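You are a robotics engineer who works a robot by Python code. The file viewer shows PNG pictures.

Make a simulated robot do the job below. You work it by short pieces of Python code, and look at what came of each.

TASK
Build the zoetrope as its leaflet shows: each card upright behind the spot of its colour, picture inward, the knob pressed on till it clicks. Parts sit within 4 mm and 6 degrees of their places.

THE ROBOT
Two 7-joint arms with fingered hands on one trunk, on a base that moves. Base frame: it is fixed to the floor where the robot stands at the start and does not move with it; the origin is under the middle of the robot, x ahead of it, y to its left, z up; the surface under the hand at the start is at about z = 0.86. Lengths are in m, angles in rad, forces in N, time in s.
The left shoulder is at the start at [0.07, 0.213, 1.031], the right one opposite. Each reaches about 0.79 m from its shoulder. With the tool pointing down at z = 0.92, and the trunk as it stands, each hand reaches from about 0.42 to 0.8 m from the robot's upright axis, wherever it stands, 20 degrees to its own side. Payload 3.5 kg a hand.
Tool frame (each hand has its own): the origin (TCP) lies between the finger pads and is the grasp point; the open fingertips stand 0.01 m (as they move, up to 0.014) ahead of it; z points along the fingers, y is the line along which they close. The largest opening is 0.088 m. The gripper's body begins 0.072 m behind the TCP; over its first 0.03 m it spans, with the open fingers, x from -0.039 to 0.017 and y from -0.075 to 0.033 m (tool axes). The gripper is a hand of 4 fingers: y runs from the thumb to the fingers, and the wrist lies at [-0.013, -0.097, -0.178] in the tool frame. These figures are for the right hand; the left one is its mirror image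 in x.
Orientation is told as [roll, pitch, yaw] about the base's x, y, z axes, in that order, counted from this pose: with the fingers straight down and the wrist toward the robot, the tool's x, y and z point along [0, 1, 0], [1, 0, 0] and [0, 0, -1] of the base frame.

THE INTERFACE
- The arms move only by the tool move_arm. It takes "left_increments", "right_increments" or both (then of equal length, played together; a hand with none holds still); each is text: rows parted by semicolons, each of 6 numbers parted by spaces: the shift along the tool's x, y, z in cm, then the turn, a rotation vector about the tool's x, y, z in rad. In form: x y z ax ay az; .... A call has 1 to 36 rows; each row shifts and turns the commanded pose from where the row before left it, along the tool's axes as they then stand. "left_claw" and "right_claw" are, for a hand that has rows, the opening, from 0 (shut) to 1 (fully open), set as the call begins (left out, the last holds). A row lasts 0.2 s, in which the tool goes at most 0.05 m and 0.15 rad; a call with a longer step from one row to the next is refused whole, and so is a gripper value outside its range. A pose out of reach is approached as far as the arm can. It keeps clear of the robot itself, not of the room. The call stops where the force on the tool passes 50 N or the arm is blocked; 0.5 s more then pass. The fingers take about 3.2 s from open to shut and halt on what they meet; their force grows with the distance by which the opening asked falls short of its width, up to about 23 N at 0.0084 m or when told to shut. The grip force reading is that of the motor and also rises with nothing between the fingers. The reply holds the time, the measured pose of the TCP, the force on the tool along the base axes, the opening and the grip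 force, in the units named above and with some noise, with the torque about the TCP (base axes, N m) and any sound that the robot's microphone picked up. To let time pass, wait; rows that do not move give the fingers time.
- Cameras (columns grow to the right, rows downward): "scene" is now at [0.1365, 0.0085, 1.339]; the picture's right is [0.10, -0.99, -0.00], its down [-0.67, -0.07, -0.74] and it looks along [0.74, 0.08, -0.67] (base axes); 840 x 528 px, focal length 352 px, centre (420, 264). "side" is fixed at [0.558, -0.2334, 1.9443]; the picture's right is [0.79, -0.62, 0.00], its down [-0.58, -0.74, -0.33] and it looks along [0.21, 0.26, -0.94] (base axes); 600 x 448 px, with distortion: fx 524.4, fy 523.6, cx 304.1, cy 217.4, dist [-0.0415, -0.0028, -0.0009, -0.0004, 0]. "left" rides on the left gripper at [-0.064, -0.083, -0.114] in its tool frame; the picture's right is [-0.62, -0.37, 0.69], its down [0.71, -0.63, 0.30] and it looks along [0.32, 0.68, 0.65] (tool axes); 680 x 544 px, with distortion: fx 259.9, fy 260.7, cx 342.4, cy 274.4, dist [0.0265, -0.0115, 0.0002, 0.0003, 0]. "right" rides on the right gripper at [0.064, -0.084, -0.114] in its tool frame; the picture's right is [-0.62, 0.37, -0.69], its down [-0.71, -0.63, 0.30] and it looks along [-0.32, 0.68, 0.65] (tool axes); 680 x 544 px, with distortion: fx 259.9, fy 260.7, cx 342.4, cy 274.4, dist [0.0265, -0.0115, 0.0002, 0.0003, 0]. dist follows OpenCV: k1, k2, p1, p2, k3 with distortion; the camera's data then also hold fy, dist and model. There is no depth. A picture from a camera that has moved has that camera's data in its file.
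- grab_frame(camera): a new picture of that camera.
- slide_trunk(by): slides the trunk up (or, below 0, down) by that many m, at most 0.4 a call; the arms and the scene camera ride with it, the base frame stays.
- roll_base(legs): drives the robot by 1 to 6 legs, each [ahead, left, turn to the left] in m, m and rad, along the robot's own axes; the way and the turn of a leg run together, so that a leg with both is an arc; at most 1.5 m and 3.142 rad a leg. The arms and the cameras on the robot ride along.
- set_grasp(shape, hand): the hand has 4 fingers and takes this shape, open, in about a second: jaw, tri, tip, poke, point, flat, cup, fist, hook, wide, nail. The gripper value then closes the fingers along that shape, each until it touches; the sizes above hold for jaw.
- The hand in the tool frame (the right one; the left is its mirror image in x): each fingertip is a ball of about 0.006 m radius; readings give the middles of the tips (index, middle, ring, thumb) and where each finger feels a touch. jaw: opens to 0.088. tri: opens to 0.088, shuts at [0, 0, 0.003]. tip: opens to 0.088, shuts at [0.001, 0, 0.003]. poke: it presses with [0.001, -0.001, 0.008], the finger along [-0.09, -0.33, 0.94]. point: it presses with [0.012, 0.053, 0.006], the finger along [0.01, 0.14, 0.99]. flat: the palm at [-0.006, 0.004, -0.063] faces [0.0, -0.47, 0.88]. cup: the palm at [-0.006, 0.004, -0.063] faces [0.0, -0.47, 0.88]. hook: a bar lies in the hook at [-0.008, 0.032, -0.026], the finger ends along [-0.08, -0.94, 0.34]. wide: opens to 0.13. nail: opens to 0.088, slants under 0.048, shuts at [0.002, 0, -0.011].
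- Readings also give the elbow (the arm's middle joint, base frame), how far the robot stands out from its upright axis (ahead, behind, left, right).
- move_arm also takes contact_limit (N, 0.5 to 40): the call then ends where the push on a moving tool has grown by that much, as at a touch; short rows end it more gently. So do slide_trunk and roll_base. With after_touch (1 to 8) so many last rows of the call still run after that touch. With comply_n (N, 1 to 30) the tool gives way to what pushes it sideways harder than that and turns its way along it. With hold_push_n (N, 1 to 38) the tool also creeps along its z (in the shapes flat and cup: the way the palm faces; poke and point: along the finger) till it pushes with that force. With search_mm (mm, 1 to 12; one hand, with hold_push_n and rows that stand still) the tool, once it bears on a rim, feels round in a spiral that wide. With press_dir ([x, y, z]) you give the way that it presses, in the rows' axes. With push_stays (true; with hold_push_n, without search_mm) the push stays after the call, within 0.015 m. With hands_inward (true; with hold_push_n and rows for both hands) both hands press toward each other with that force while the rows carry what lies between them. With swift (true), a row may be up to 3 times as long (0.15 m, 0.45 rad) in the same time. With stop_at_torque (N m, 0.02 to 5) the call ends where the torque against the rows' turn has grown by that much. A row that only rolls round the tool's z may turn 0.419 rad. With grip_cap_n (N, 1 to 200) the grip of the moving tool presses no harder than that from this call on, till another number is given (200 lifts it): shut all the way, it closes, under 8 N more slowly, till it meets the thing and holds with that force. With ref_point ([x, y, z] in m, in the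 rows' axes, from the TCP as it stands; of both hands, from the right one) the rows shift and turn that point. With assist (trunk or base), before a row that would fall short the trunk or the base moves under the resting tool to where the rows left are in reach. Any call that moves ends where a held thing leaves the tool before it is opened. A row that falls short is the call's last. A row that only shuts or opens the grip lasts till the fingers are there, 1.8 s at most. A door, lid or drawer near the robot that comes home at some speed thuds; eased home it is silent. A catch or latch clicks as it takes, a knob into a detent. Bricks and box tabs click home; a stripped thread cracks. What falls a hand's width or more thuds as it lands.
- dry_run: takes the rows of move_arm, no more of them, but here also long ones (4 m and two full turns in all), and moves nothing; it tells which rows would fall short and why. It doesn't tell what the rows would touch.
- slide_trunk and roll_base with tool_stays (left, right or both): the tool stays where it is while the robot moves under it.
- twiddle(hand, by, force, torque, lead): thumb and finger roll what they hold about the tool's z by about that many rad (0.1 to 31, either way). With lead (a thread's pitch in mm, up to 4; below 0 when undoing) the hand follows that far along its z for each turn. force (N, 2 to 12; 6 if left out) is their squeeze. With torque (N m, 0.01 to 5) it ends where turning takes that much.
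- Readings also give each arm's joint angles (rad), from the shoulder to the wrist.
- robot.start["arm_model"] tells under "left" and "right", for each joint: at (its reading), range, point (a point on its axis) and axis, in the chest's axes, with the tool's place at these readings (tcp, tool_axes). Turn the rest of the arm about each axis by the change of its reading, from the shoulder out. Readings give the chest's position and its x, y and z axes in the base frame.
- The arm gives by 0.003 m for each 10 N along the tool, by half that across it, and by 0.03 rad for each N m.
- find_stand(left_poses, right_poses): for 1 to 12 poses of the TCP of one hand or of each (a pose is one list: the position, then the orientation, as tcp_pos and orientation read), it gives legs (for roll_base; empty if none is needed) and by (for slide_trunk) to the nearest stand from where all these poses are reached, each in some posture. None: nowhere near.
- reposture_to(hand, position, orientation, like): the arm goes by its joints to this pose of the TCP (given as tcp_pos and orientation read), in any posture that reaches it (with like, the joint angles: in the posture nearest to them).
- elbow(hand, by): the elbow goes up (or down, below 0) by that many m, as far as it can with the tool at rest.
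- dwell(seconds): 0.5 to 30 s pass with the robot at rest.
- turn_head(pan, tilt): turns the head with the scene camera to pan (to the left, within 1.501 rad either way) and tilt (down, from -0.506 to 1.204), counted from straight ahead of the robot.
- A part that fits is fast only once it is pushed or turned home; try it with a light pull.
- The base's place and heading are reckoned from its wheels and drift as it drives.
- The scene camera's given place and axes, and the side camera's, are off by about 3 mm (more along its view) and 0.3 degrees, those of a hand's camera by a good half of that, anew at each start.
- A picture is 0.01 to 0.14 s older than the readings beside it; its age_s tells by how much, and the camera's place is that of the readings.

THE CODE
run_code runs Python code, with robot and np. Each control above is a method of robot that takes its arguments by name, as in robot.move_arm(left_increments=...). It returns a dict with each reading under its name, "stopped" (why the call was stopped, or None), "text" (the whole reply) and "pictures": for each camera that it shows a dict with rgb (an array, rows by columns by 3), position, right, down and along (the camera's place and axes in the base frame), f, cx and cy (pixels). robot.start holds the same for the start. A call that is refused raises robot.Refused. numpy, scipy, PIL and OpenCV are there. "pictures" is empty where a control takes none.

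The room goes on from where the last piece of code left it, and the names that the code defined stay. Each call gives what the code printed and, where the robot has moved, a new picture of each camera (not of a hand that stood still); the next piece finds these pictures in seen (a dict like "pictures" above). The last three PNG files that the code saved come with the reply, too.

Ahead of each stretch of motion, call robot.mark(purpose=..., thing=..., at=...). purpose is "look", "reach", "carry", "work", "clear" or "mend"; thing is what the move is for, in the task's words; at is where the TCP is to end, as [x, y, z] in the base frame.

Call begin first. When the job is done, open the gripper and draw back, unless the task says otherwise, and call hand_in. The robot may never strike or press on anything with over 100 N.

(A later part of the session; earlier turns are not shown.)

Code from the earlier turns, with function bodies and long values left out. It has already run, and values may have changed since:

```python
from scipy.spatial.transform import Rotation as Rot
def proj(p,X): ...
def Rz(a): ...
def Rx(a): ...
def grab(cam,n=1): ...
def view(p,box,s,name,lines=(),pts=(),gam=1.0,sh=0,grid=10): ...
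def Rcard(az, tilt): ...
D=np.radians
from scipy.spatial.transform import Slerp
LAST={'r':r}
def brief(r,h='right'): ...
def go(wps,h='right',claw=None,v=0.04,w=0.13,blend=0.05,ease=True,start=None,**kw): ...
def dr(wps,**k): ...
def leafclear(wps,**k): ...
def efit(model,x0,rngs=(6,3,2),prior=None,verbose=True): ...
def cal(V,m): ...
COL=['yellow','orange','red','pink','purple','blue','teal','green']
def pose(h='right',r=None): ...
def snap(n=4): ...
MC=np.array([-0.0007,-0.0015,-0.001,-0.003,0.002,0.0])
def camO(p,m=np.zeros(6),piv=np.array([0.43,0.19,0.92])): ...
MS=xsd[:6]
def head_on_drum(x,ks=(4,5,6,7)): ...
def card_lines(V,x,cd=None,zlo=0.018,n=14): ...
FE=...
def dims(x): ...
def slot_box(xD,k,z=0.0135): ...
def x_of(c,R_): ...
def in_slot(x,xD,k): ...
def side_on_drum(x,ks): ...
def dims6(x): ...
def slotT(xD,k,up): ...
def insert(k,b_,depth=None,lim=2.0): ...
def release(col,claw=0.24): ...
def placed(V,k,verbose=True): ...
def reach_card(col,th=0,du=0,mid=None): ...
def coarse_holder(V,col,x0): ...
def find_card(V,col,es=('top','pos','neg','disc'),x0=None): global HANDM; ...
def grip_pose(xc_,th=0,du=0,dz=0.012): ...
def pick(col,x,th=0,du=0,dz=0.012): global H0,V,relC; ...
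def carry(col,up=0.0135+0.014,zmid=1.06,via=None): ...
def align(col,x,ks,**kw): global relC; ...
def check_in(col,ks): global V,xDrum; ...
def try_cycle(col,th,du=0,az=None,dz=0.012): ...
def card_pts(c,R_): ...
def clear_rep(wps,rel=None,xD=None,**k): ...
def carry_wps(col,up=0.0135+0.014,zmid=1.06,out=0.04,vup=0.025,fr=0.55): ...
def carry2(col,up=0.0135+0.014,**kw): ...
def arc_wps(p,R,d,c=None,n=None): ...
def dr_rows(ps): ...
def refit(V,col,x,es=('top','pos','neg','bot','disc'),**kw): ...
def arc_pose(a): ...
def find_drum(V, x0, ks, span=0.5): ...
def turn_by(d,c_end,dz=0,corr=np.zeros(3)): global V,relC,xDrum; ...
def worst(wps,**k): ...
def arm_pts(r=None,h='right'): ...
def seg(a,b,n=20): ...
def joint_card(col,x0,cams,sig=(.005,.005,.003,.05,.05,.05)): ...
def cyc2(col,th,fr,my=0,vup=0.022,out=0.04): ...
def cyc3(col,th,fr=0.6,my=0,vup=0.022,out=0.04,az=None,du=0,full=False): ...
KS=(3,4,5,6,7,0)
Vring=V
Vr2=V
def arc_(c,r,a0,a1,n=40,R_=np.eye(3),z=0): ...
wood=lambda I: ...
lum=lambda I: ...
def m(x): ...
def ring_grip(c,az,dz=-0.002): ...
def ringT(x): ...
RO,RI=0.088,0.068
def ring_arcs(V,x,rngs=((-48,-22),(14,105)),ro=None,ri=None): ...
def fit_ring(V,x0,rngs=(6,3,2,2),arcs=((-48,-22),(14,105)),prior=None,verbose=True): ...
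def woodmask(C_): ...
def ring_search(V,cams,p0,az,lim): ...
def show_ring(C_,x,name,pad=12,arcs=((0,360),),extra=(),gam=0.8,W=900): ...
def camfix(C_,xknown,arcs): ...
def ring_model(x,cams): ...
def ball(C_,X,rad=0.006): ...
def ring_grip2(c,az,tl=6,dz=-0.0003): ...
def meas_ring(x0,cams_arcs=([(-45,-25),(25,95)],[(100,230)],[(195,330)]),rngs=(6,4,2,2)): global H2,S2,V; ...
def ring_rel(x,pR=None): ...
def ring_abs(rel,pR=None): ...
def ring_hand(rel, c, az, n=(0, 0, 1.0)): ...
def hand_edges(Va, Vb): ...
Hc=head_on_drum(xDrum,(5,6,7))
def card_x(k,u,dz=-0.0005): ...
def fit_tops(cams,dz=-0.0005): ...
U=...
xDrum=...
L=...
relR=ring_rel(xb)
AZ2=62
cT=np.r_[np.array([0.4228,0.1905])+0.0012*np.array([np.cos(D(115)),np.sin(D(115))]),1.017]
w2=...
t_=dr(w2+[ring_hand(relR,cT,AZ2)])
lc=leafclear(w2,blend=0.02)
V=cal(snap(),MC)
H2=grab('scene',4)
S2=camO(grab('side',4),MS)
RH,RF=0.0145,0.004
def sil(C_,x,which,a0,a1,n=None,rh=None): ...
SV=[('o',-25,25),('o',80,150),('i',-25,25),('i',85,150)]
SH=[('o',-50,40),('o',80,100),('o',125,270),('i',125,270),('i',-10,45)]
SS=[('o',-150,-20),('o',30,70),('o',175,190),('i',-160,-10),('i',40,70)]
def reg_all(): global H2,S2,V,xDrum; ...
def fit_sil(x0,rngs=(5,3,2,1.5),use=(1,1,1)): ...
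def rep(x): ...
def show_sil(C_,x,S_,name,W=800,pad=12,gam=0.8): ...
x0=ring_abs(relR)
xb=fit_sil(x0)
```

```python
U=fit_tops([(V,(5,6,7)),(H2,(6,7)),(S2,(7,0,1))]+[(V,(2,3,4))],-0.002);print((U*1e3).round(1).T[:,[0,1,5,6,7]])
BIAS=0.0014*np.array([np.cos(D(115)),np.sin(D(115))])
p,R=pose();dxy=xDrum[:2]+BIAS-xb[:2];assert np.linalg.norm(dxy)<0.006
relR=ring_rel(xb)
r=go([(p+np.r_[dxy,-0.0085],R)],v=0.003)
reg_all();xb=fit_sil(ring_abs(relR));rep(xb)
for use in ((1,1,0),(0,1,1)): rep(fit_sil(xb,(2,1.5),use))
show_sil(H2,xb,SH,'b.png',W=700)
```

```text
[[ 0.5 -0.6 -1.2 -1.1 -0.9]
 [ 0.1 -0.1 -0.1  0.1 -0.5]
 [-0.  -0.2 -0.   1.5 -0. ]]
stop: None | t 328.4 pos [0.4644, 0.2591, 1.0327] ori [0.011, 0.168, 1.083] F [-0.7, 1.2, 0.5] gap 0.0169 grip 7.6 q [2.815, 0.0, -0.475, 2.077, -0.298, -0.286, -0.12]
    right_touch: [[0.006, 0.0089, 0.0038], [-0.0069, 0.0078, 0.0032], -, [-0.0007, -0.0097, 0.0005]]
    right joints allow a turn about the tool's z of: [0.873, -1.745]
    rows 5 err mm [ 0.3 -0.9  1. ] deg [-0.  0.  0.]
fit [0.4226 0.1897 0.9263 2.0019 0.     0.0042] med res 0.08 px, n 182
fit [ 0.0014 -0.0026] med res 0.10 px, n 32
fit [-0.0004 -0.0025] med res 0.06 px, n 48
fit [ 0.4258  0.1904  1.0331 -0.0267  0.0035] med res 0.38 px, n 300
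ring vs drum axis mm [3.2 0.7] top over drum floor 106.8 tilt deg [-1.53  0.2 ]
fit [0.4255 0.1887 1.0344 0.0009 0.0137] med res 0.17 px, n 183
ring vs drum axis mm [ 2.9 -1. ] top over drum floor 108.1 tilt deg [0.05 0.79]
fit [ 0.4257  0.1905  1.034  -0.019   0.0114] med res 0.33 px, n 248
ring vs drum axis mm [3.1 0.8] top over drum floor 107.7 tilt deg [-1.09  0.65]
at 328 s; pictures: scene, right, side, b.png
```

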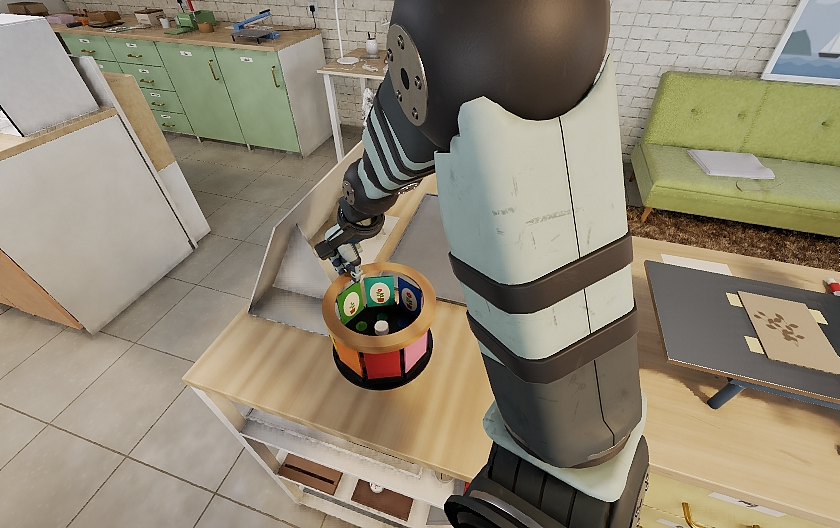

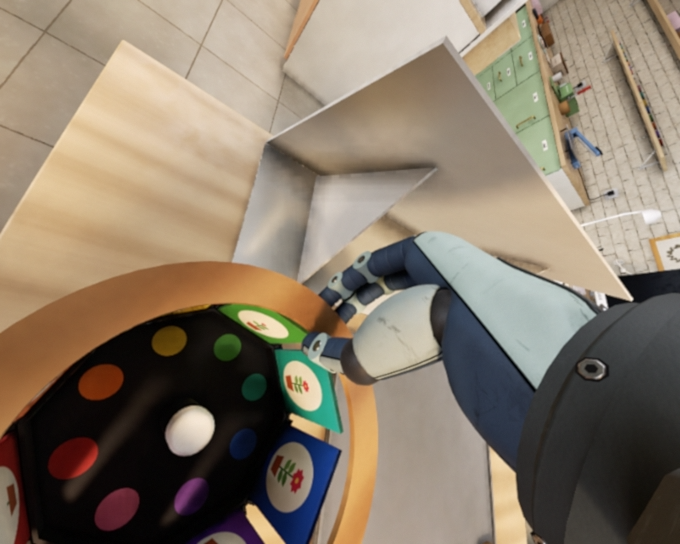

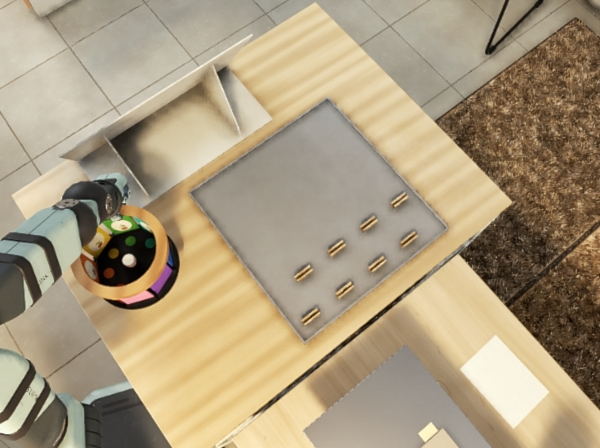

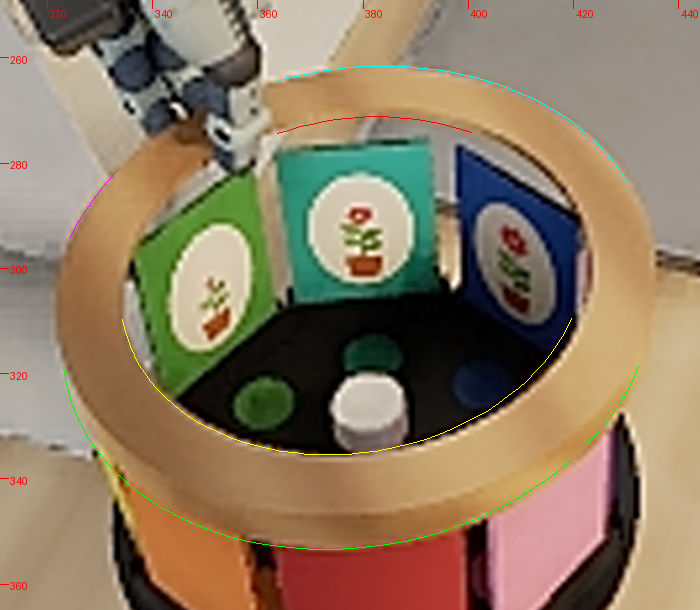

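```python
p,R=pose();relR=ring_rel(xb);dxy=np.array([-0.0028,0.0012])
r=go([(p+np.r_[dxy,-0.0008],R),(p+np.r_[dxy,-0.0115],R)],v=0.0016,ease=False,blend=0.0005,contact_limit=1.8)
reg_all();x0=ring_abs(relR);rep(x0);xb=fit_sil(x0);rep(xb)
for use in ((1,1,0),(0,1,1)): rep(fit_sil(xb,(2,1.5),use))
show_sil(H2,xb,SH,'b.png',W=700)
```

```text
stop: None | t 330.5 pos [0.4613, 0.2603, 1.021] ori [0.011, 0.168, 1.083] F [0.3, 0.1, -0.9] gap 0.0169 grip 6.3 q [2.794, 0.0, -0.466, 2.094, -0.293, -0.248, -0.12]
    right_touch: [[0.0062, 0.0088, 0.0033], [-0.0073, 0.0079, 0.0035], -, [-0.0013, -0.011, 0.0011]]
    right joints allow a turn about the tool's z of: [0.873, -1.745]
    rows 9 err mm [-0.3  0.  -0.2] deg [-0.  0.  0.]
fit [0.4228 0.1904 0.9255 2.0017 0.0011 0.0044] med res 0.09 px, n 187
fit [ 0.0011 -0.0023] med res 0.13 px, n 32
fit [-0.     -0.0023] med res 0.07 px, n 48
ring vs drum axis mm [-0.1  1.2] top over drum floor 96.0 tilt deg [-1.53  0.2 ]
fit [ 0.4226  0.1904  1.0223 -0.0087  0.0103] med res 0.31 px, n 318
ring vs drum axis mm [-0.2  0.1] top over drum floor 96.8 tilt deg [-0.5   0.59]
fit [0.4224 0.1898 1.0229 0.002  0.015 ] med res 0.16 px, n 199
ring vs drum axis mm [-0.4 -0.6] top over drum floor 97.4 tilt deg [0.12 0.86]
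fit [ 0.4225  0.1911  1.0223 -0.0159  0.0088] med res 0.28 px, n 255
ring vs drum axis mm [-0.3  0.8] top over drum floor 96.9 tilt deg [-0.91  0.5 ]
at 331 s; pictures: scene, right, side, b.png
```

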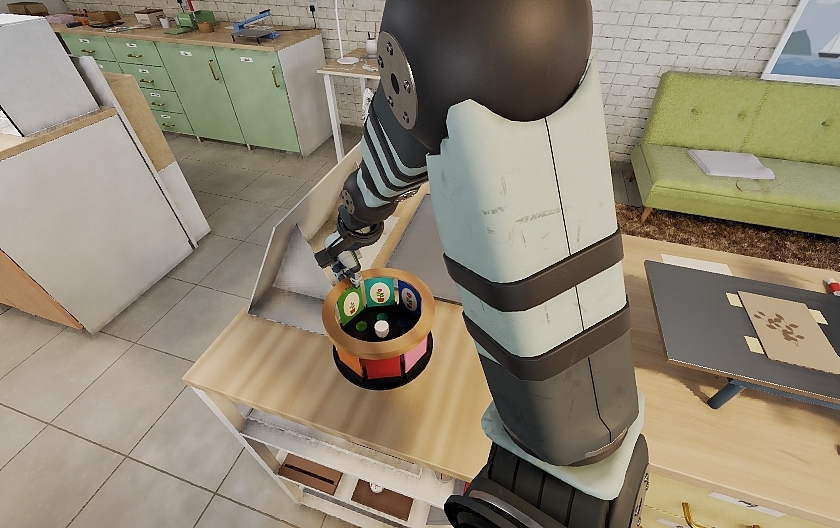

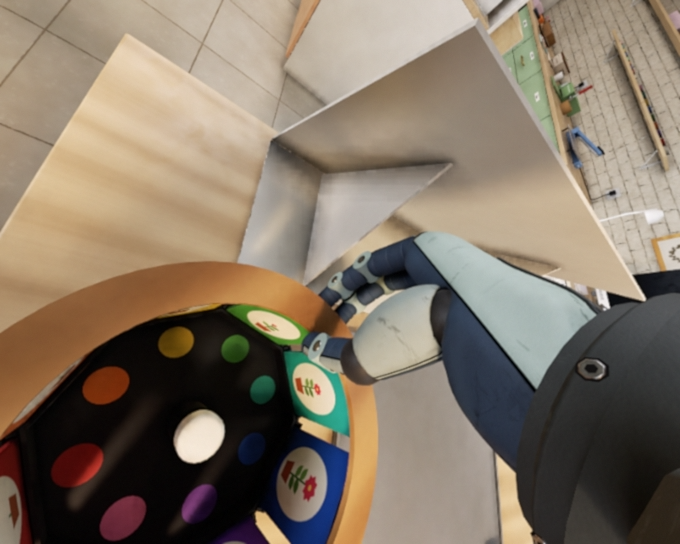

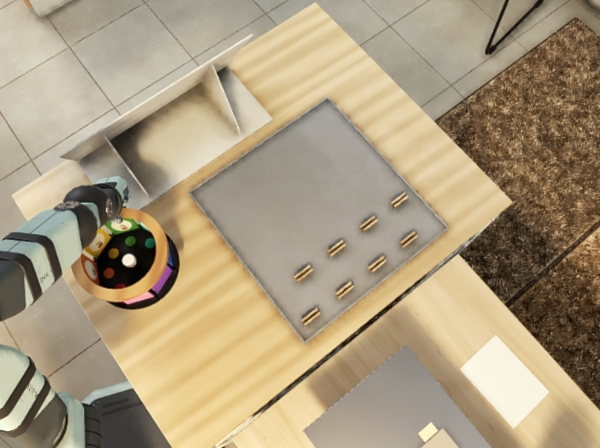

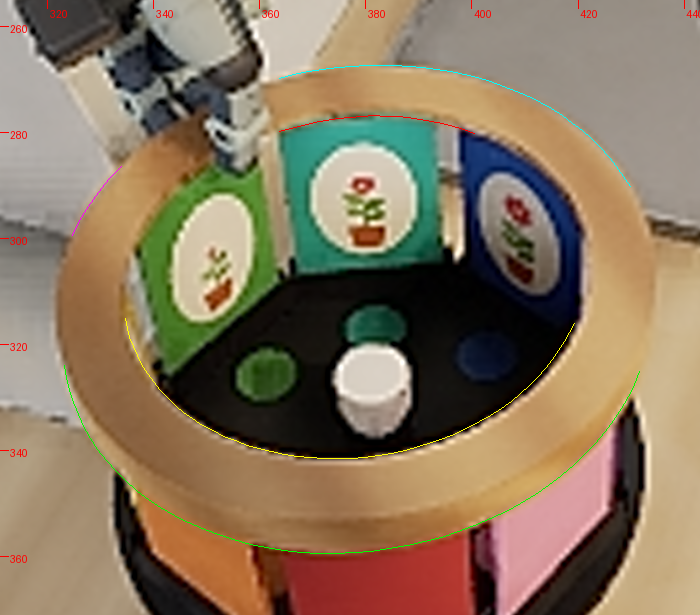

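```python
p,R=pose();relR=ring_rel(xb);V1=V
r=go([(p+[0,0,-0.0052],R)],v=0.0013,ease=False,contact_limit=1.6)
reg_all();x0=ring_abs(relR);rep(x0);xb=fit_sil(x0);rep(xb);print(hand_edges(V1,V))
view(V,(270,330,390,544),4.2,'a.png',gam=0.7)
```

```text
stop: None | t 332.0 pos [0.4613, 0.2616, 1.0168] ori [0.011, 0.168, 1.083] F [-0.2, -0.1, 0.0] gap 0.0169 grip 6.6 q [2.78, 0.003, -0.463, 2.094, -0.293, -0.234, -0.12]
    right_touch: [[0.0059, 0.0093, 0.0043], [-0.0069, 0.0079, 0.0026], -, [-0.0013, -0.0102, 0.0011]]
    right joints allow a turn about the tool's z of: [0.873, -1.745]
    rows 5 err mm [0.  1.3 1. ] deg [-0.  0.  0.]
fit [0.4228 0.1909 0.926  2.0017 0.0007 0.0038] med res 0.08 px, n 184
fit [ 0.0012 -0.0014] med res 0.12 px, n 31
fit [-0.0001 -0.0015] med res 0.07 px, n 48
ring vs drum axis mm [-0.2  0.8] top over drum floor 92.1 tilt deg [-0.5   0.59]
fit [ 0.4227  0.1921  1.0178 -0.0142  0.0085] med res 0.34 px, n 327
ring vs drum axis mm [-0.1  1.1] top over drum floor 91.8 tilt deg [-0.81  0.49]
[[ 0.19  0.08  0.49 -0.24]
 [ 0.23  0.08  0.46 -0.16]]
at 332 s; pictures: scene, right, side, a.png
```

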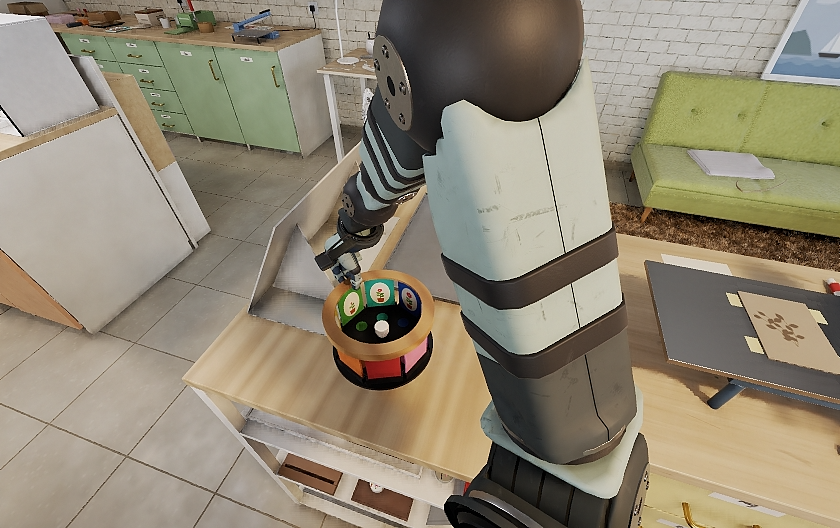

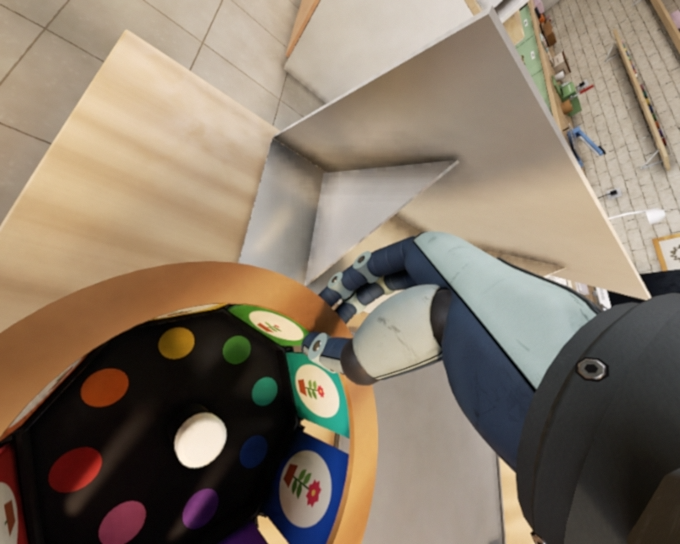

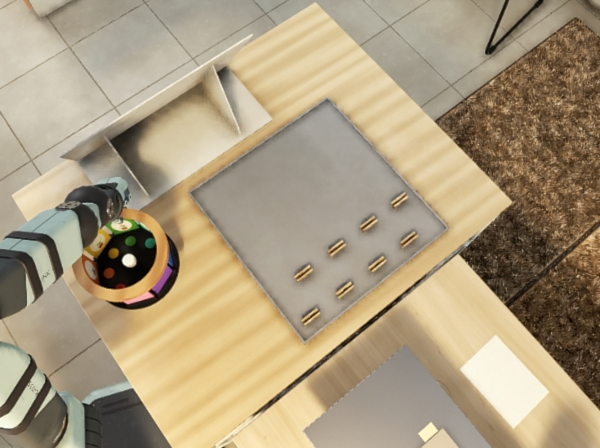

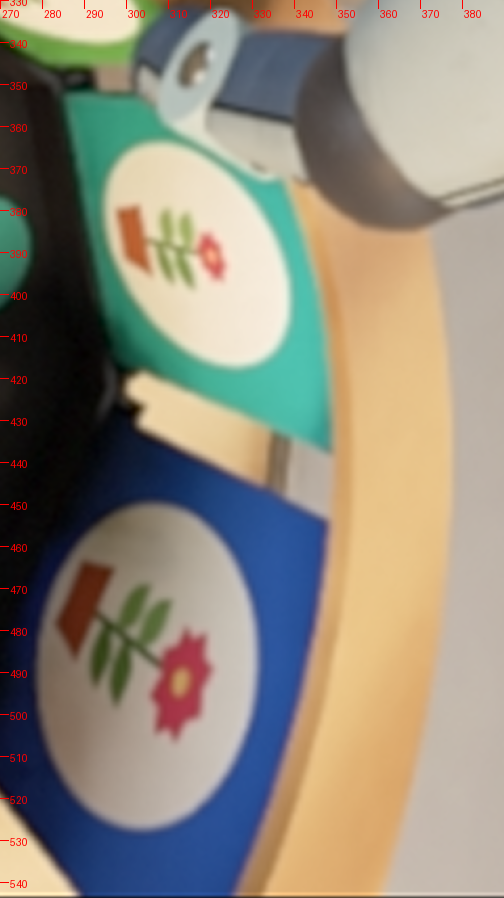

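```python
p,R=pose()
r=go([(p+[0,-0.0007,-0.0027],R)],v=0.001,ease=False,contact_limit=1.6)
reg_all();x0=ring_abs(relR);rep(x0);xb=fit_sil(x0);rep(xb);print(hand_edges(V1,V))
```

```text
stop: None | t 332.9 pos [0.4615, 0.259, 1.0129] ori [0.01, 0.166, 1.083] F [-0.8, 0.4, 0.7] gap 0.0171 grip 7.0 q [2.777, 0.007, -0.464, 2.1, -0.293, -0.223, -0.124]
    right_touch: [[0.0055, 0.0087, 0.0034], [-0.007, 0.0074, 0.0033], -, [-0.0012, -0.0102, 0.0004]]
    right joints allow a turn about the tool's z of: [0.873, -1.745]
    rows 3 err mm [ 0.2 -1.9 -1.2] deg [ 0.07 -0.1   0.01]
fit [ 0.423   0.1896  0.9246  2.     -0.0077  0.0111] med res 0.10 px, n 185
fit [ 0.0005 -0.0035] med res 0.15 px, n 31
fit [ 0.0002 -0.0035] med res 0.09 px, n 48
ring vs drum axis mm [-0.2 -0.4] top over drum floor 89.4 tilt deg [-0.42  0.49]
fit [ 0.423   0.1894  1.0154 -0.04   -0.008 ] med res 0.29 px, n 313
ring vs drum axis mm [-0.  -0.1] top over drum floor 90.8 tilt deg [-2.29 -0.46]
[[ 0.19  0.08  0.49 -0.24]
 [-1.61  0.54  1.25  0.67]]
at 333 s; pictures: scene, side
```

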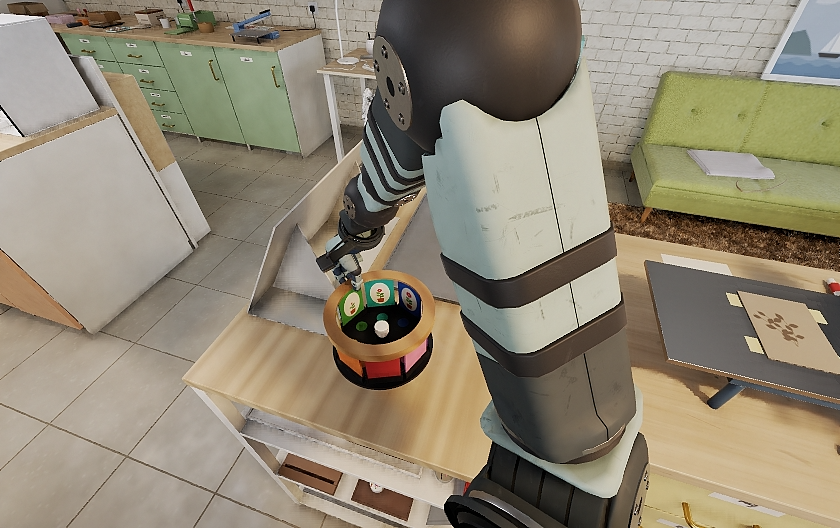

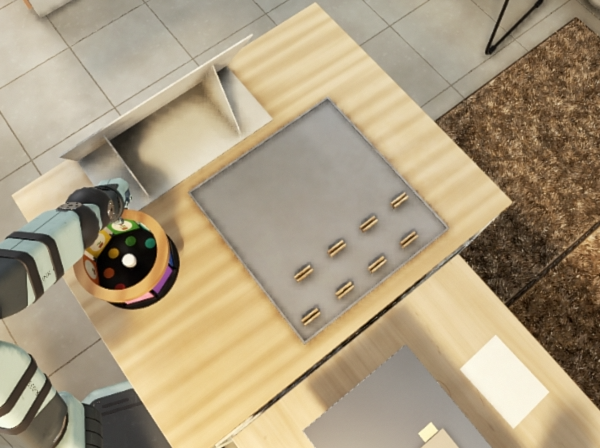

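```python
p,R=pose();robot.mark(purpose='clear',thing='ring',at=(p+[0,0,0.038]).tolist());up=100*R.T@[0,0,1.]
r=robot.move_arm(right_increments='; '.join('%.4f %.4f %.4f 0 0 0'%tuple(up*s) for s in (0.0007,0,0,0,0,0.001,0.005,0.013,0.018)),right_claw=0.42);LAST['r']=r;brief(r)
reg_all();x0=np.r_[xDrum[:2],xDrum[2]+0.0915,0,0];xb=fit_sil(x0);rep(xb)
for use in ((1,1,0),(0,1,1)): rep(fit_sil(xb,(2,1.5),use))
show_sil(H2,xb,SH,'b.png',W=800,pad=30)
```

```text
stop: None | t 336.3 pos [0.4623, 0.259, 1.0522] ori [0.01, 0.168, 1.083] F [-0.5, 0.9, 0.1] gap 0.0372 grip 0.1 q [2.861, -0.016, -0.475, 2.059, -0.298, -0.351, -0.108]
    right joints allow a turn about the tool's z of: [0.873, -1.745]
fit [0.4232 0.1903 0.9256 1.9986 0.0015 0.0057] med res 0.08 px, n 191
fit [ 0.0014 -0.0024] med res 0.16 px, n 32
fit [ 0.0004 -0.0023] med res 0.07 px, n 48
fit [ 0.4227  0.1894  1.015  -0.0038 -0.0152] med res 0.31 px, n 320
ring vs drum axis mm [-0.5 -0.8] top over drum floor 89.5 tilt deg [-0.22 -0.87]
fit [ 0.4225  0.1889  1.0156  0.0074 -0.0089] med res 0.18 px, n 201
ring vs drum axis mm [-0.7 -1.4] top over drum floor 90.0 tilt deg [ 0.42 -0.51]
fit [ 0.4224  0.19    1.0152 -0.0084 -0.019 ] med res 0.28 px, n 251
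ring vs drum axis mm [-0.8 -0.3] top over drum floor 89.7 tilt deg [-0.48 -1.09]
at 336 s; pictures: scene, right, side, b.png
```

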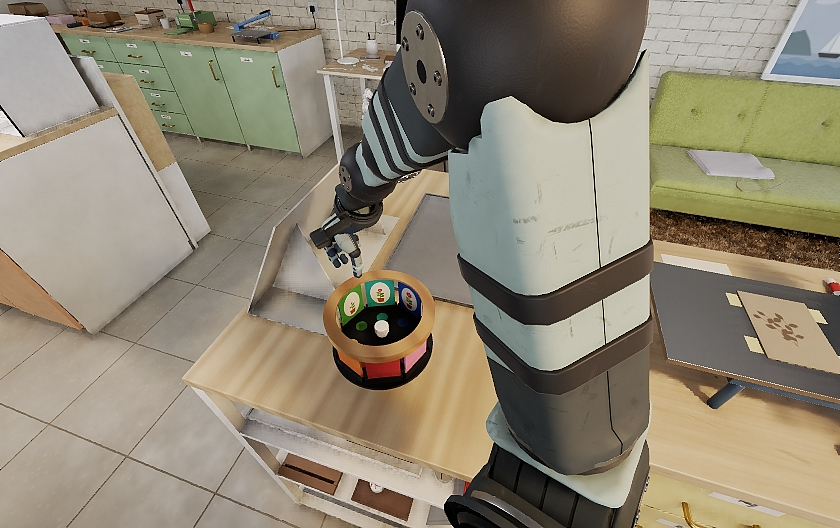

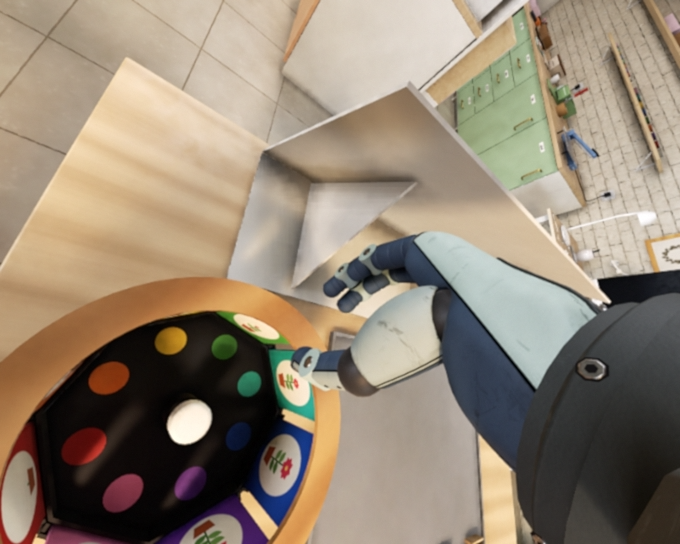

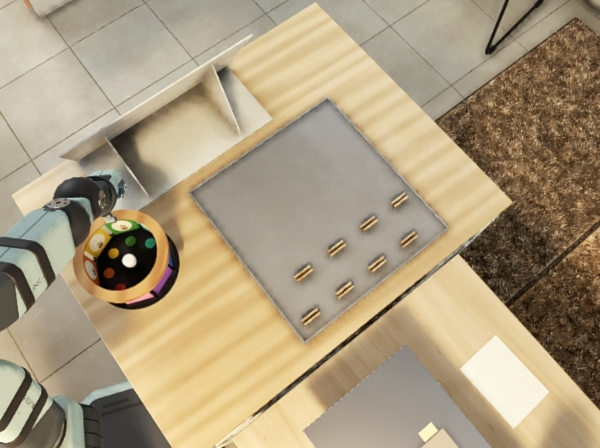

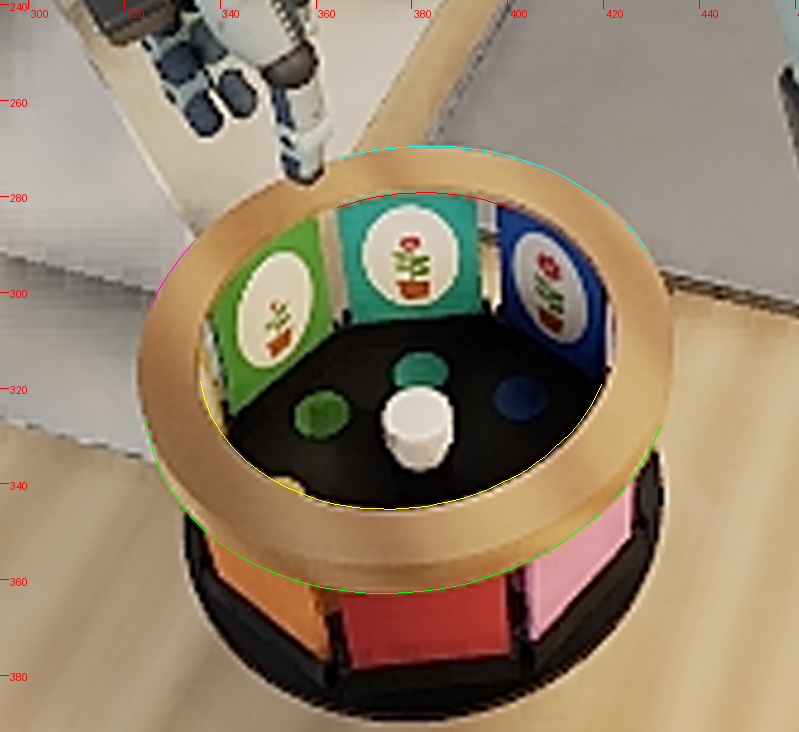

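```python
p,R=pose();Re=Rcard(D(0),0);pe=np.array([0.72,-0.03,1.10]);S_=Slerp([0,1],Rot.from_matrix([R,Re]))
wps=[(p+[0.06,-0.05,0.035],S_(0.15).as_matrix()),(pe,Re)]
t_=dr(wps);print(t_,leafclear(wps));assert t_.startswith('every')
Vfin=V
robot.mark(purpose='clear',thing='ring',at=pe.tolist());r=go(wps,claw=1.0,v=0.03)
H2=head_on_drum(xDrum,(5,6,7));S2=side_on_drum(xDrum,(7,0,1))
SH2=[('o',-60,100),('o',125,270),('i',125,270),('i',-30,70)];SS2=[('o',-150,-20),('o',30,190),('i',-160,-10),('i',40,170)]
xe=efit(lambda x:[(C_,sil(C_,x,*s),None,6) for C_,S_ in ((H2,SH2),(S2,SS2)) for s in S_],xb,rngs=(3,2,1.5));rep(xe)
# cards by their picture discs and side edges
for k,cams in ((0,[S2]),(1,[S2]),(2,[Vfin]),(4,[Vfin]),(5,[Vfin,H2]),(6,[H2]),(7,[H2,S2])):
    u=efit(lambda u:[(C_,card_lines(C_,card_x(k,u,-0.003),None,0.03,14)['disc'],None) for C_ in cams],[0,0,0],rngs=(4,2,1.5),prior=lambda u:0.5*(u-[0,0,-0.001])/[0.01,0.003,0.0003],verbose=False);print(COL[k],'top radial, tangential mm',(u[:2]*1e3).round(1),'lean deg',round(np.degrees((u[0]-u[2])/0.09),1))
view(H2,(310,255,450,400),6.5,'a.png',gam=0.7);view(S2,(62,198,192,320),7,'b.png',gam=0.7)
```

```text
every row is in reach 0.03695844037081404
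stop: None | t 340.5 pos [0.7186, -0.0294, 1.0991] ori [0.003, 0.005, 0.0] F [-0.3, 0.4, 0.3] gap 0.0806 grip 0.0 q [2.705, 0.244, -1.405, 1.759, -0.443, -0.335, 0.267]
    right joints allow a turn about the tool's z of: [2.269, -1.222]
    rows 15 err mm [-1.4  0.6 -0.9] deg [ 0.17  0.29 -0.  ]
fit [ 0.0014 -0.0024] med res 0.09 px, n 44
fit [ 0.0003 -0.0022] med res 0.08 px, n 34
fit [ 0.4218  0.1887  1.0165  0.0145 -0.0067] med res 0.26 px, n 278
ring vs drum axis mm [-1.4 -1.6] top over drum floor 90.9 tilt deg [ 0.83 -0.38]
yellow top radial, tangential mm [7.4 0. ] lean deg 10.3
orange top radial, tangential mm [ 0.3 -0.6] lean deg 0.8
red top radial, tangential mm [-0.8  0.7] lean deg -0.0
purple top radial, tangential mm [-1.3  0.3] lean deg -0.2
blue top radial, tangential mm [-0.2 -0.4] lean deg 0.5
teal top radial, tangential mm [-1.  -0.6] lean deg -0.0
green top radial, tangential mm [-1.2 -0.6] lean deg -0.1
at 344 s; pictures: scene, right, side, a.png, b.png
```

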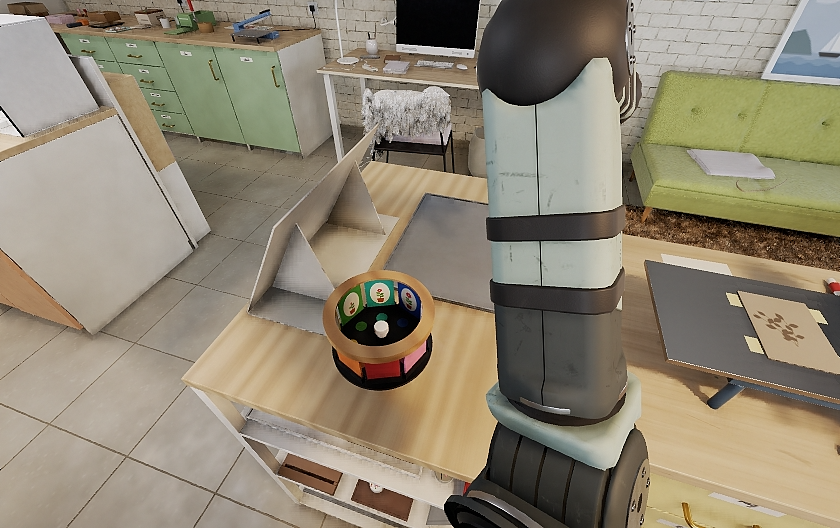

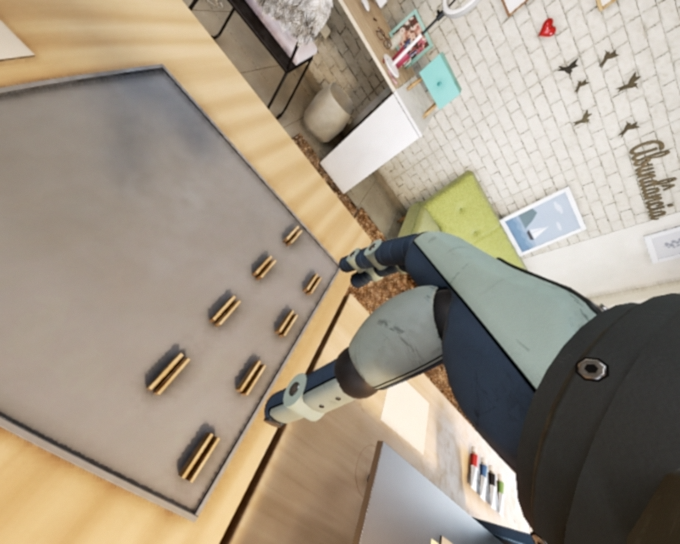

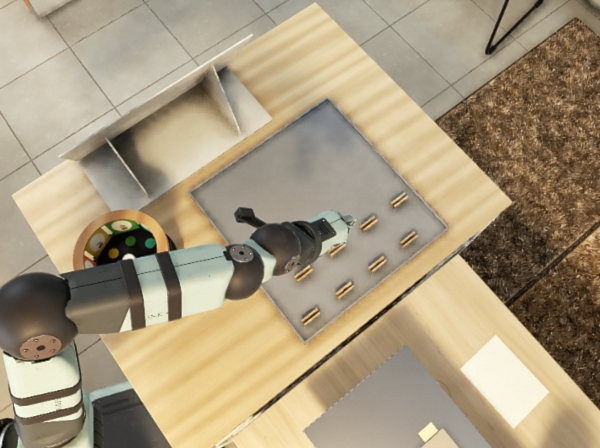

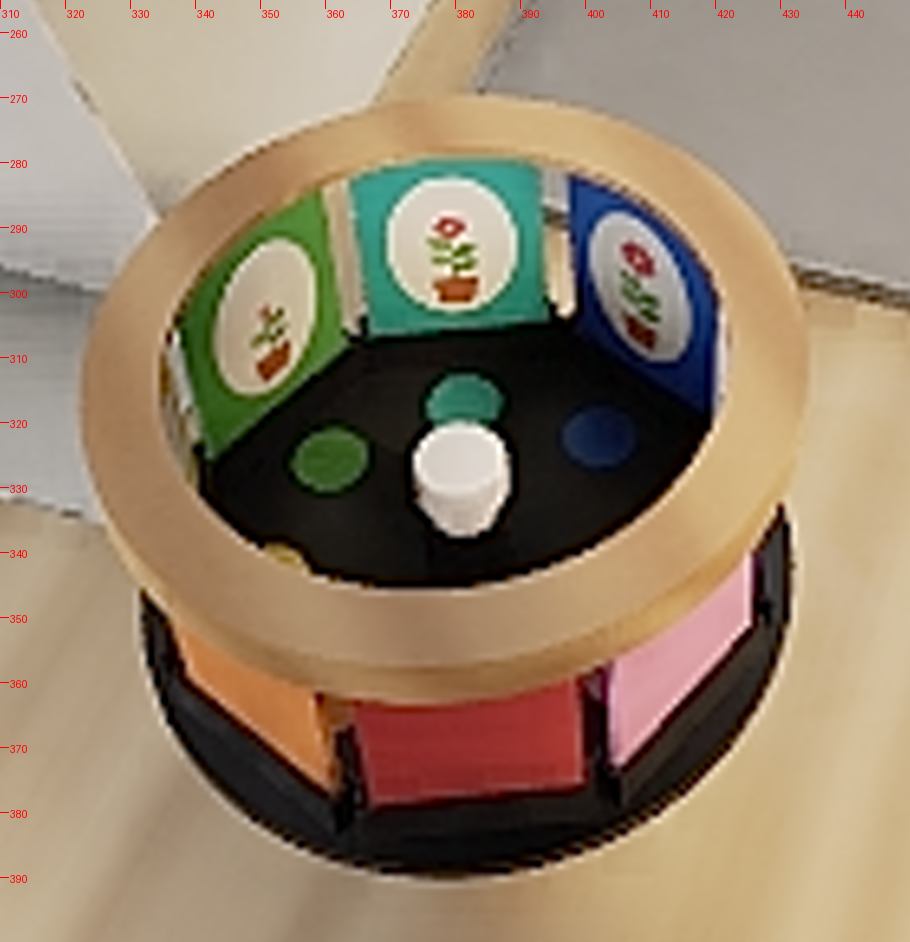

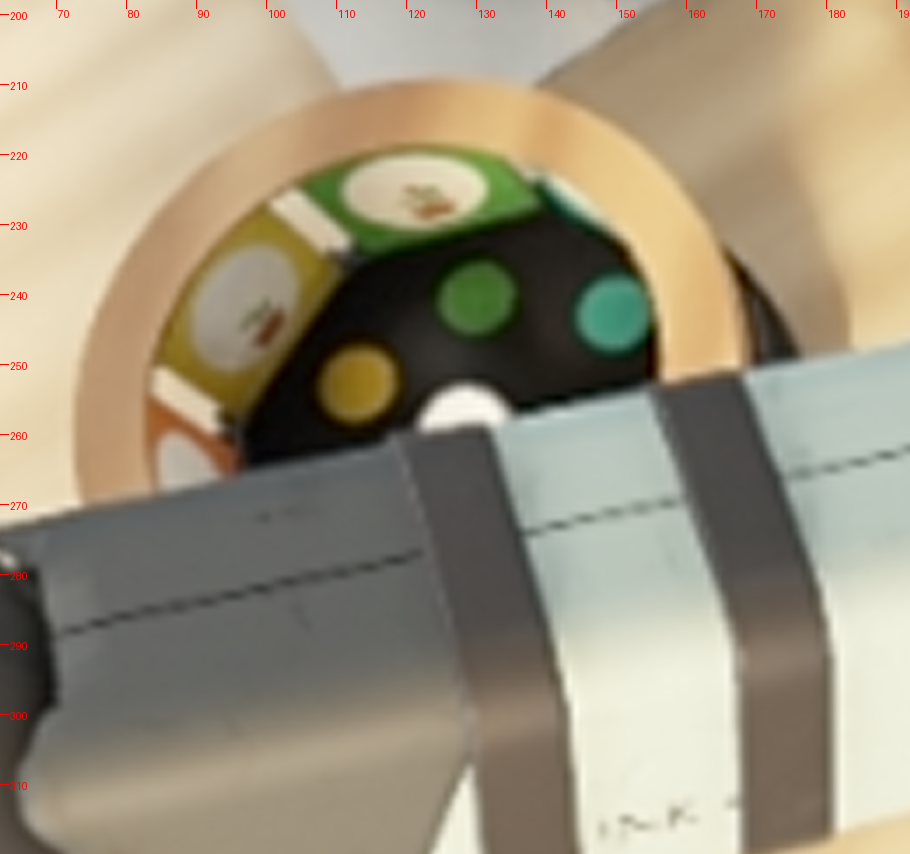

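```python
blu=lambda I:I[...,2]-0.5*I[...,0]
for u0 in (-0.002,0,0.002,0.004):
    u=efit(lambda u:[(S2,card_lines(S2,card_x(0,np.r_[u,-0.001],-0.003),None,0.03,14)['disc'],blu)],[u0,0],rngs=(1.5,1.2,1),verbose=False);print('yellow',(u*1e3).round(1),'lean',round(np.degrees((u[0]+0.001)/0.09),1))
uy=u
for k,C_,es in ((0,Vfin,('pos',)),(0,S2,('pos','neg')),(3,H2,('pos','neg')),(2,H2,('pos','neg')),(1,H2,('pos','neg'))):
    u=efit(lambda u:[(C_,card_lines(C_,card_x(k,np.r_[u,-0.001],-0.003),None,0.022,24)[e_][12:],FE[COL[k]]) for e_ in es],[0,0],rngs=(2,1.5),prior=lambda u:0.3*u/[0.01,0.003],verbose=False);print(COL[k],(u*1e3).round(1))
L=[card_lines(S2,card_x(0,np.r_[uy,-0.001],-0.003),None,0,14)[e_] for e_ in ('disc','pos','neg','top')]+[slot_box(xDrum,0)]
view(S2,(70,212,125,267),13,'a.png',gam=0.7,lines=L)
L=[card_lines(Vfin,card_x(0,np.r_[uy,-0.001],-0.003),None,0,14)[e_] for e_ in ('pos','neg')]+[slot_box(xDrum,0)]
view(Vfin,(0,270,345,544),2.8,'b.png',gam=0.55,lines=L,grid=20)
```

```text
yellow [ 0.4 -0.1] lean 0.9
yellow [ 0.4 -0.1] lean 0.9
yellow [ 0.4 -0.1] lean 0.9
yellow [ 0.4 -0.1] lean 0.9
yellow [0. 0.]
yellow [21.7 -1. ]
pink [ 2.8 -0.1]
red [17.5  1.4]
orange [5.5 2.4]
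at 344 s; pictures: a.png, b.png
```

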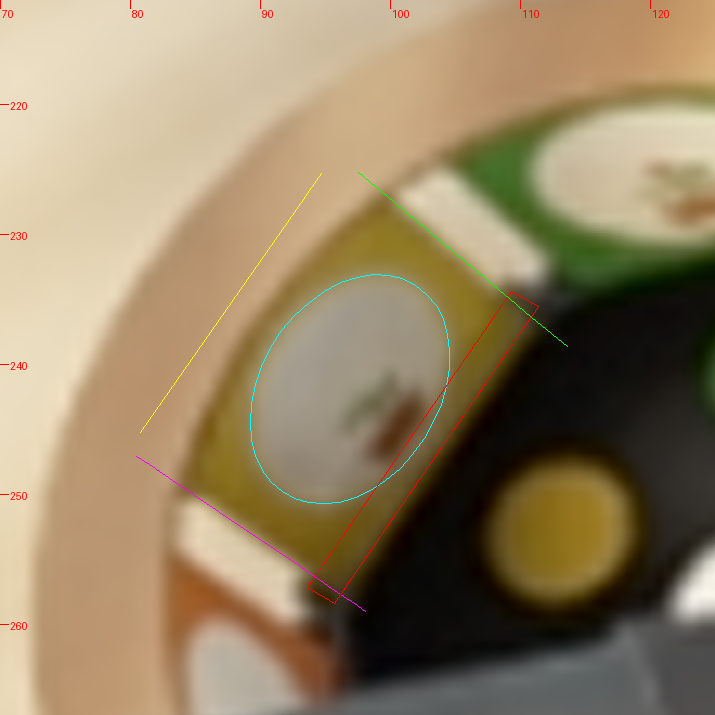

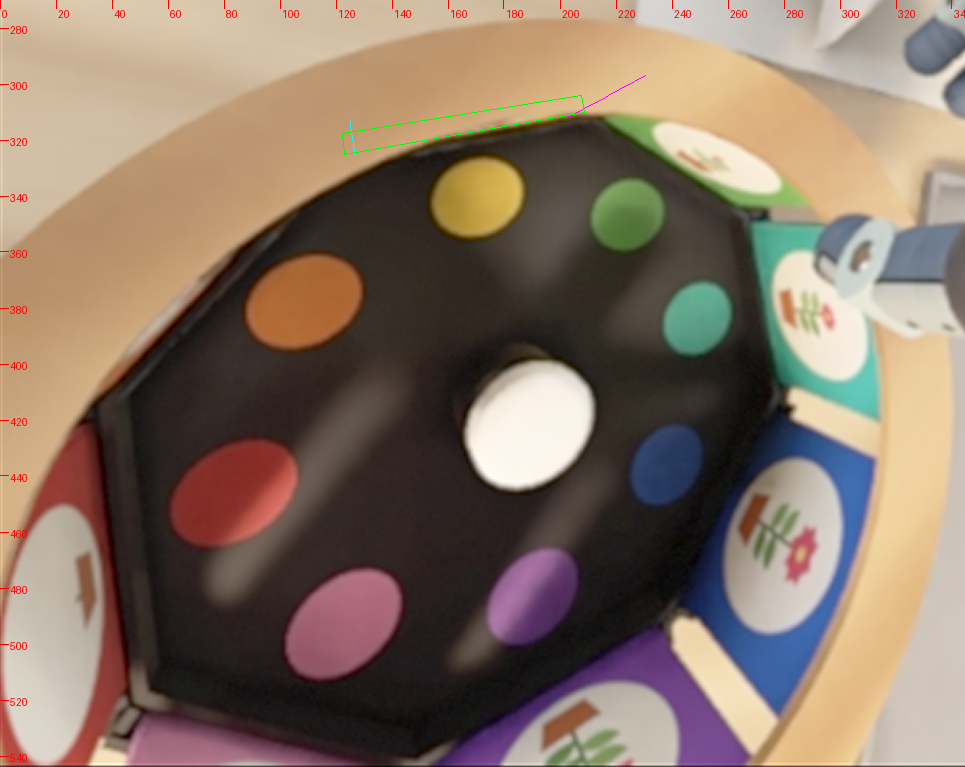

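Request:
hand_in()

```text
Handed in.
```

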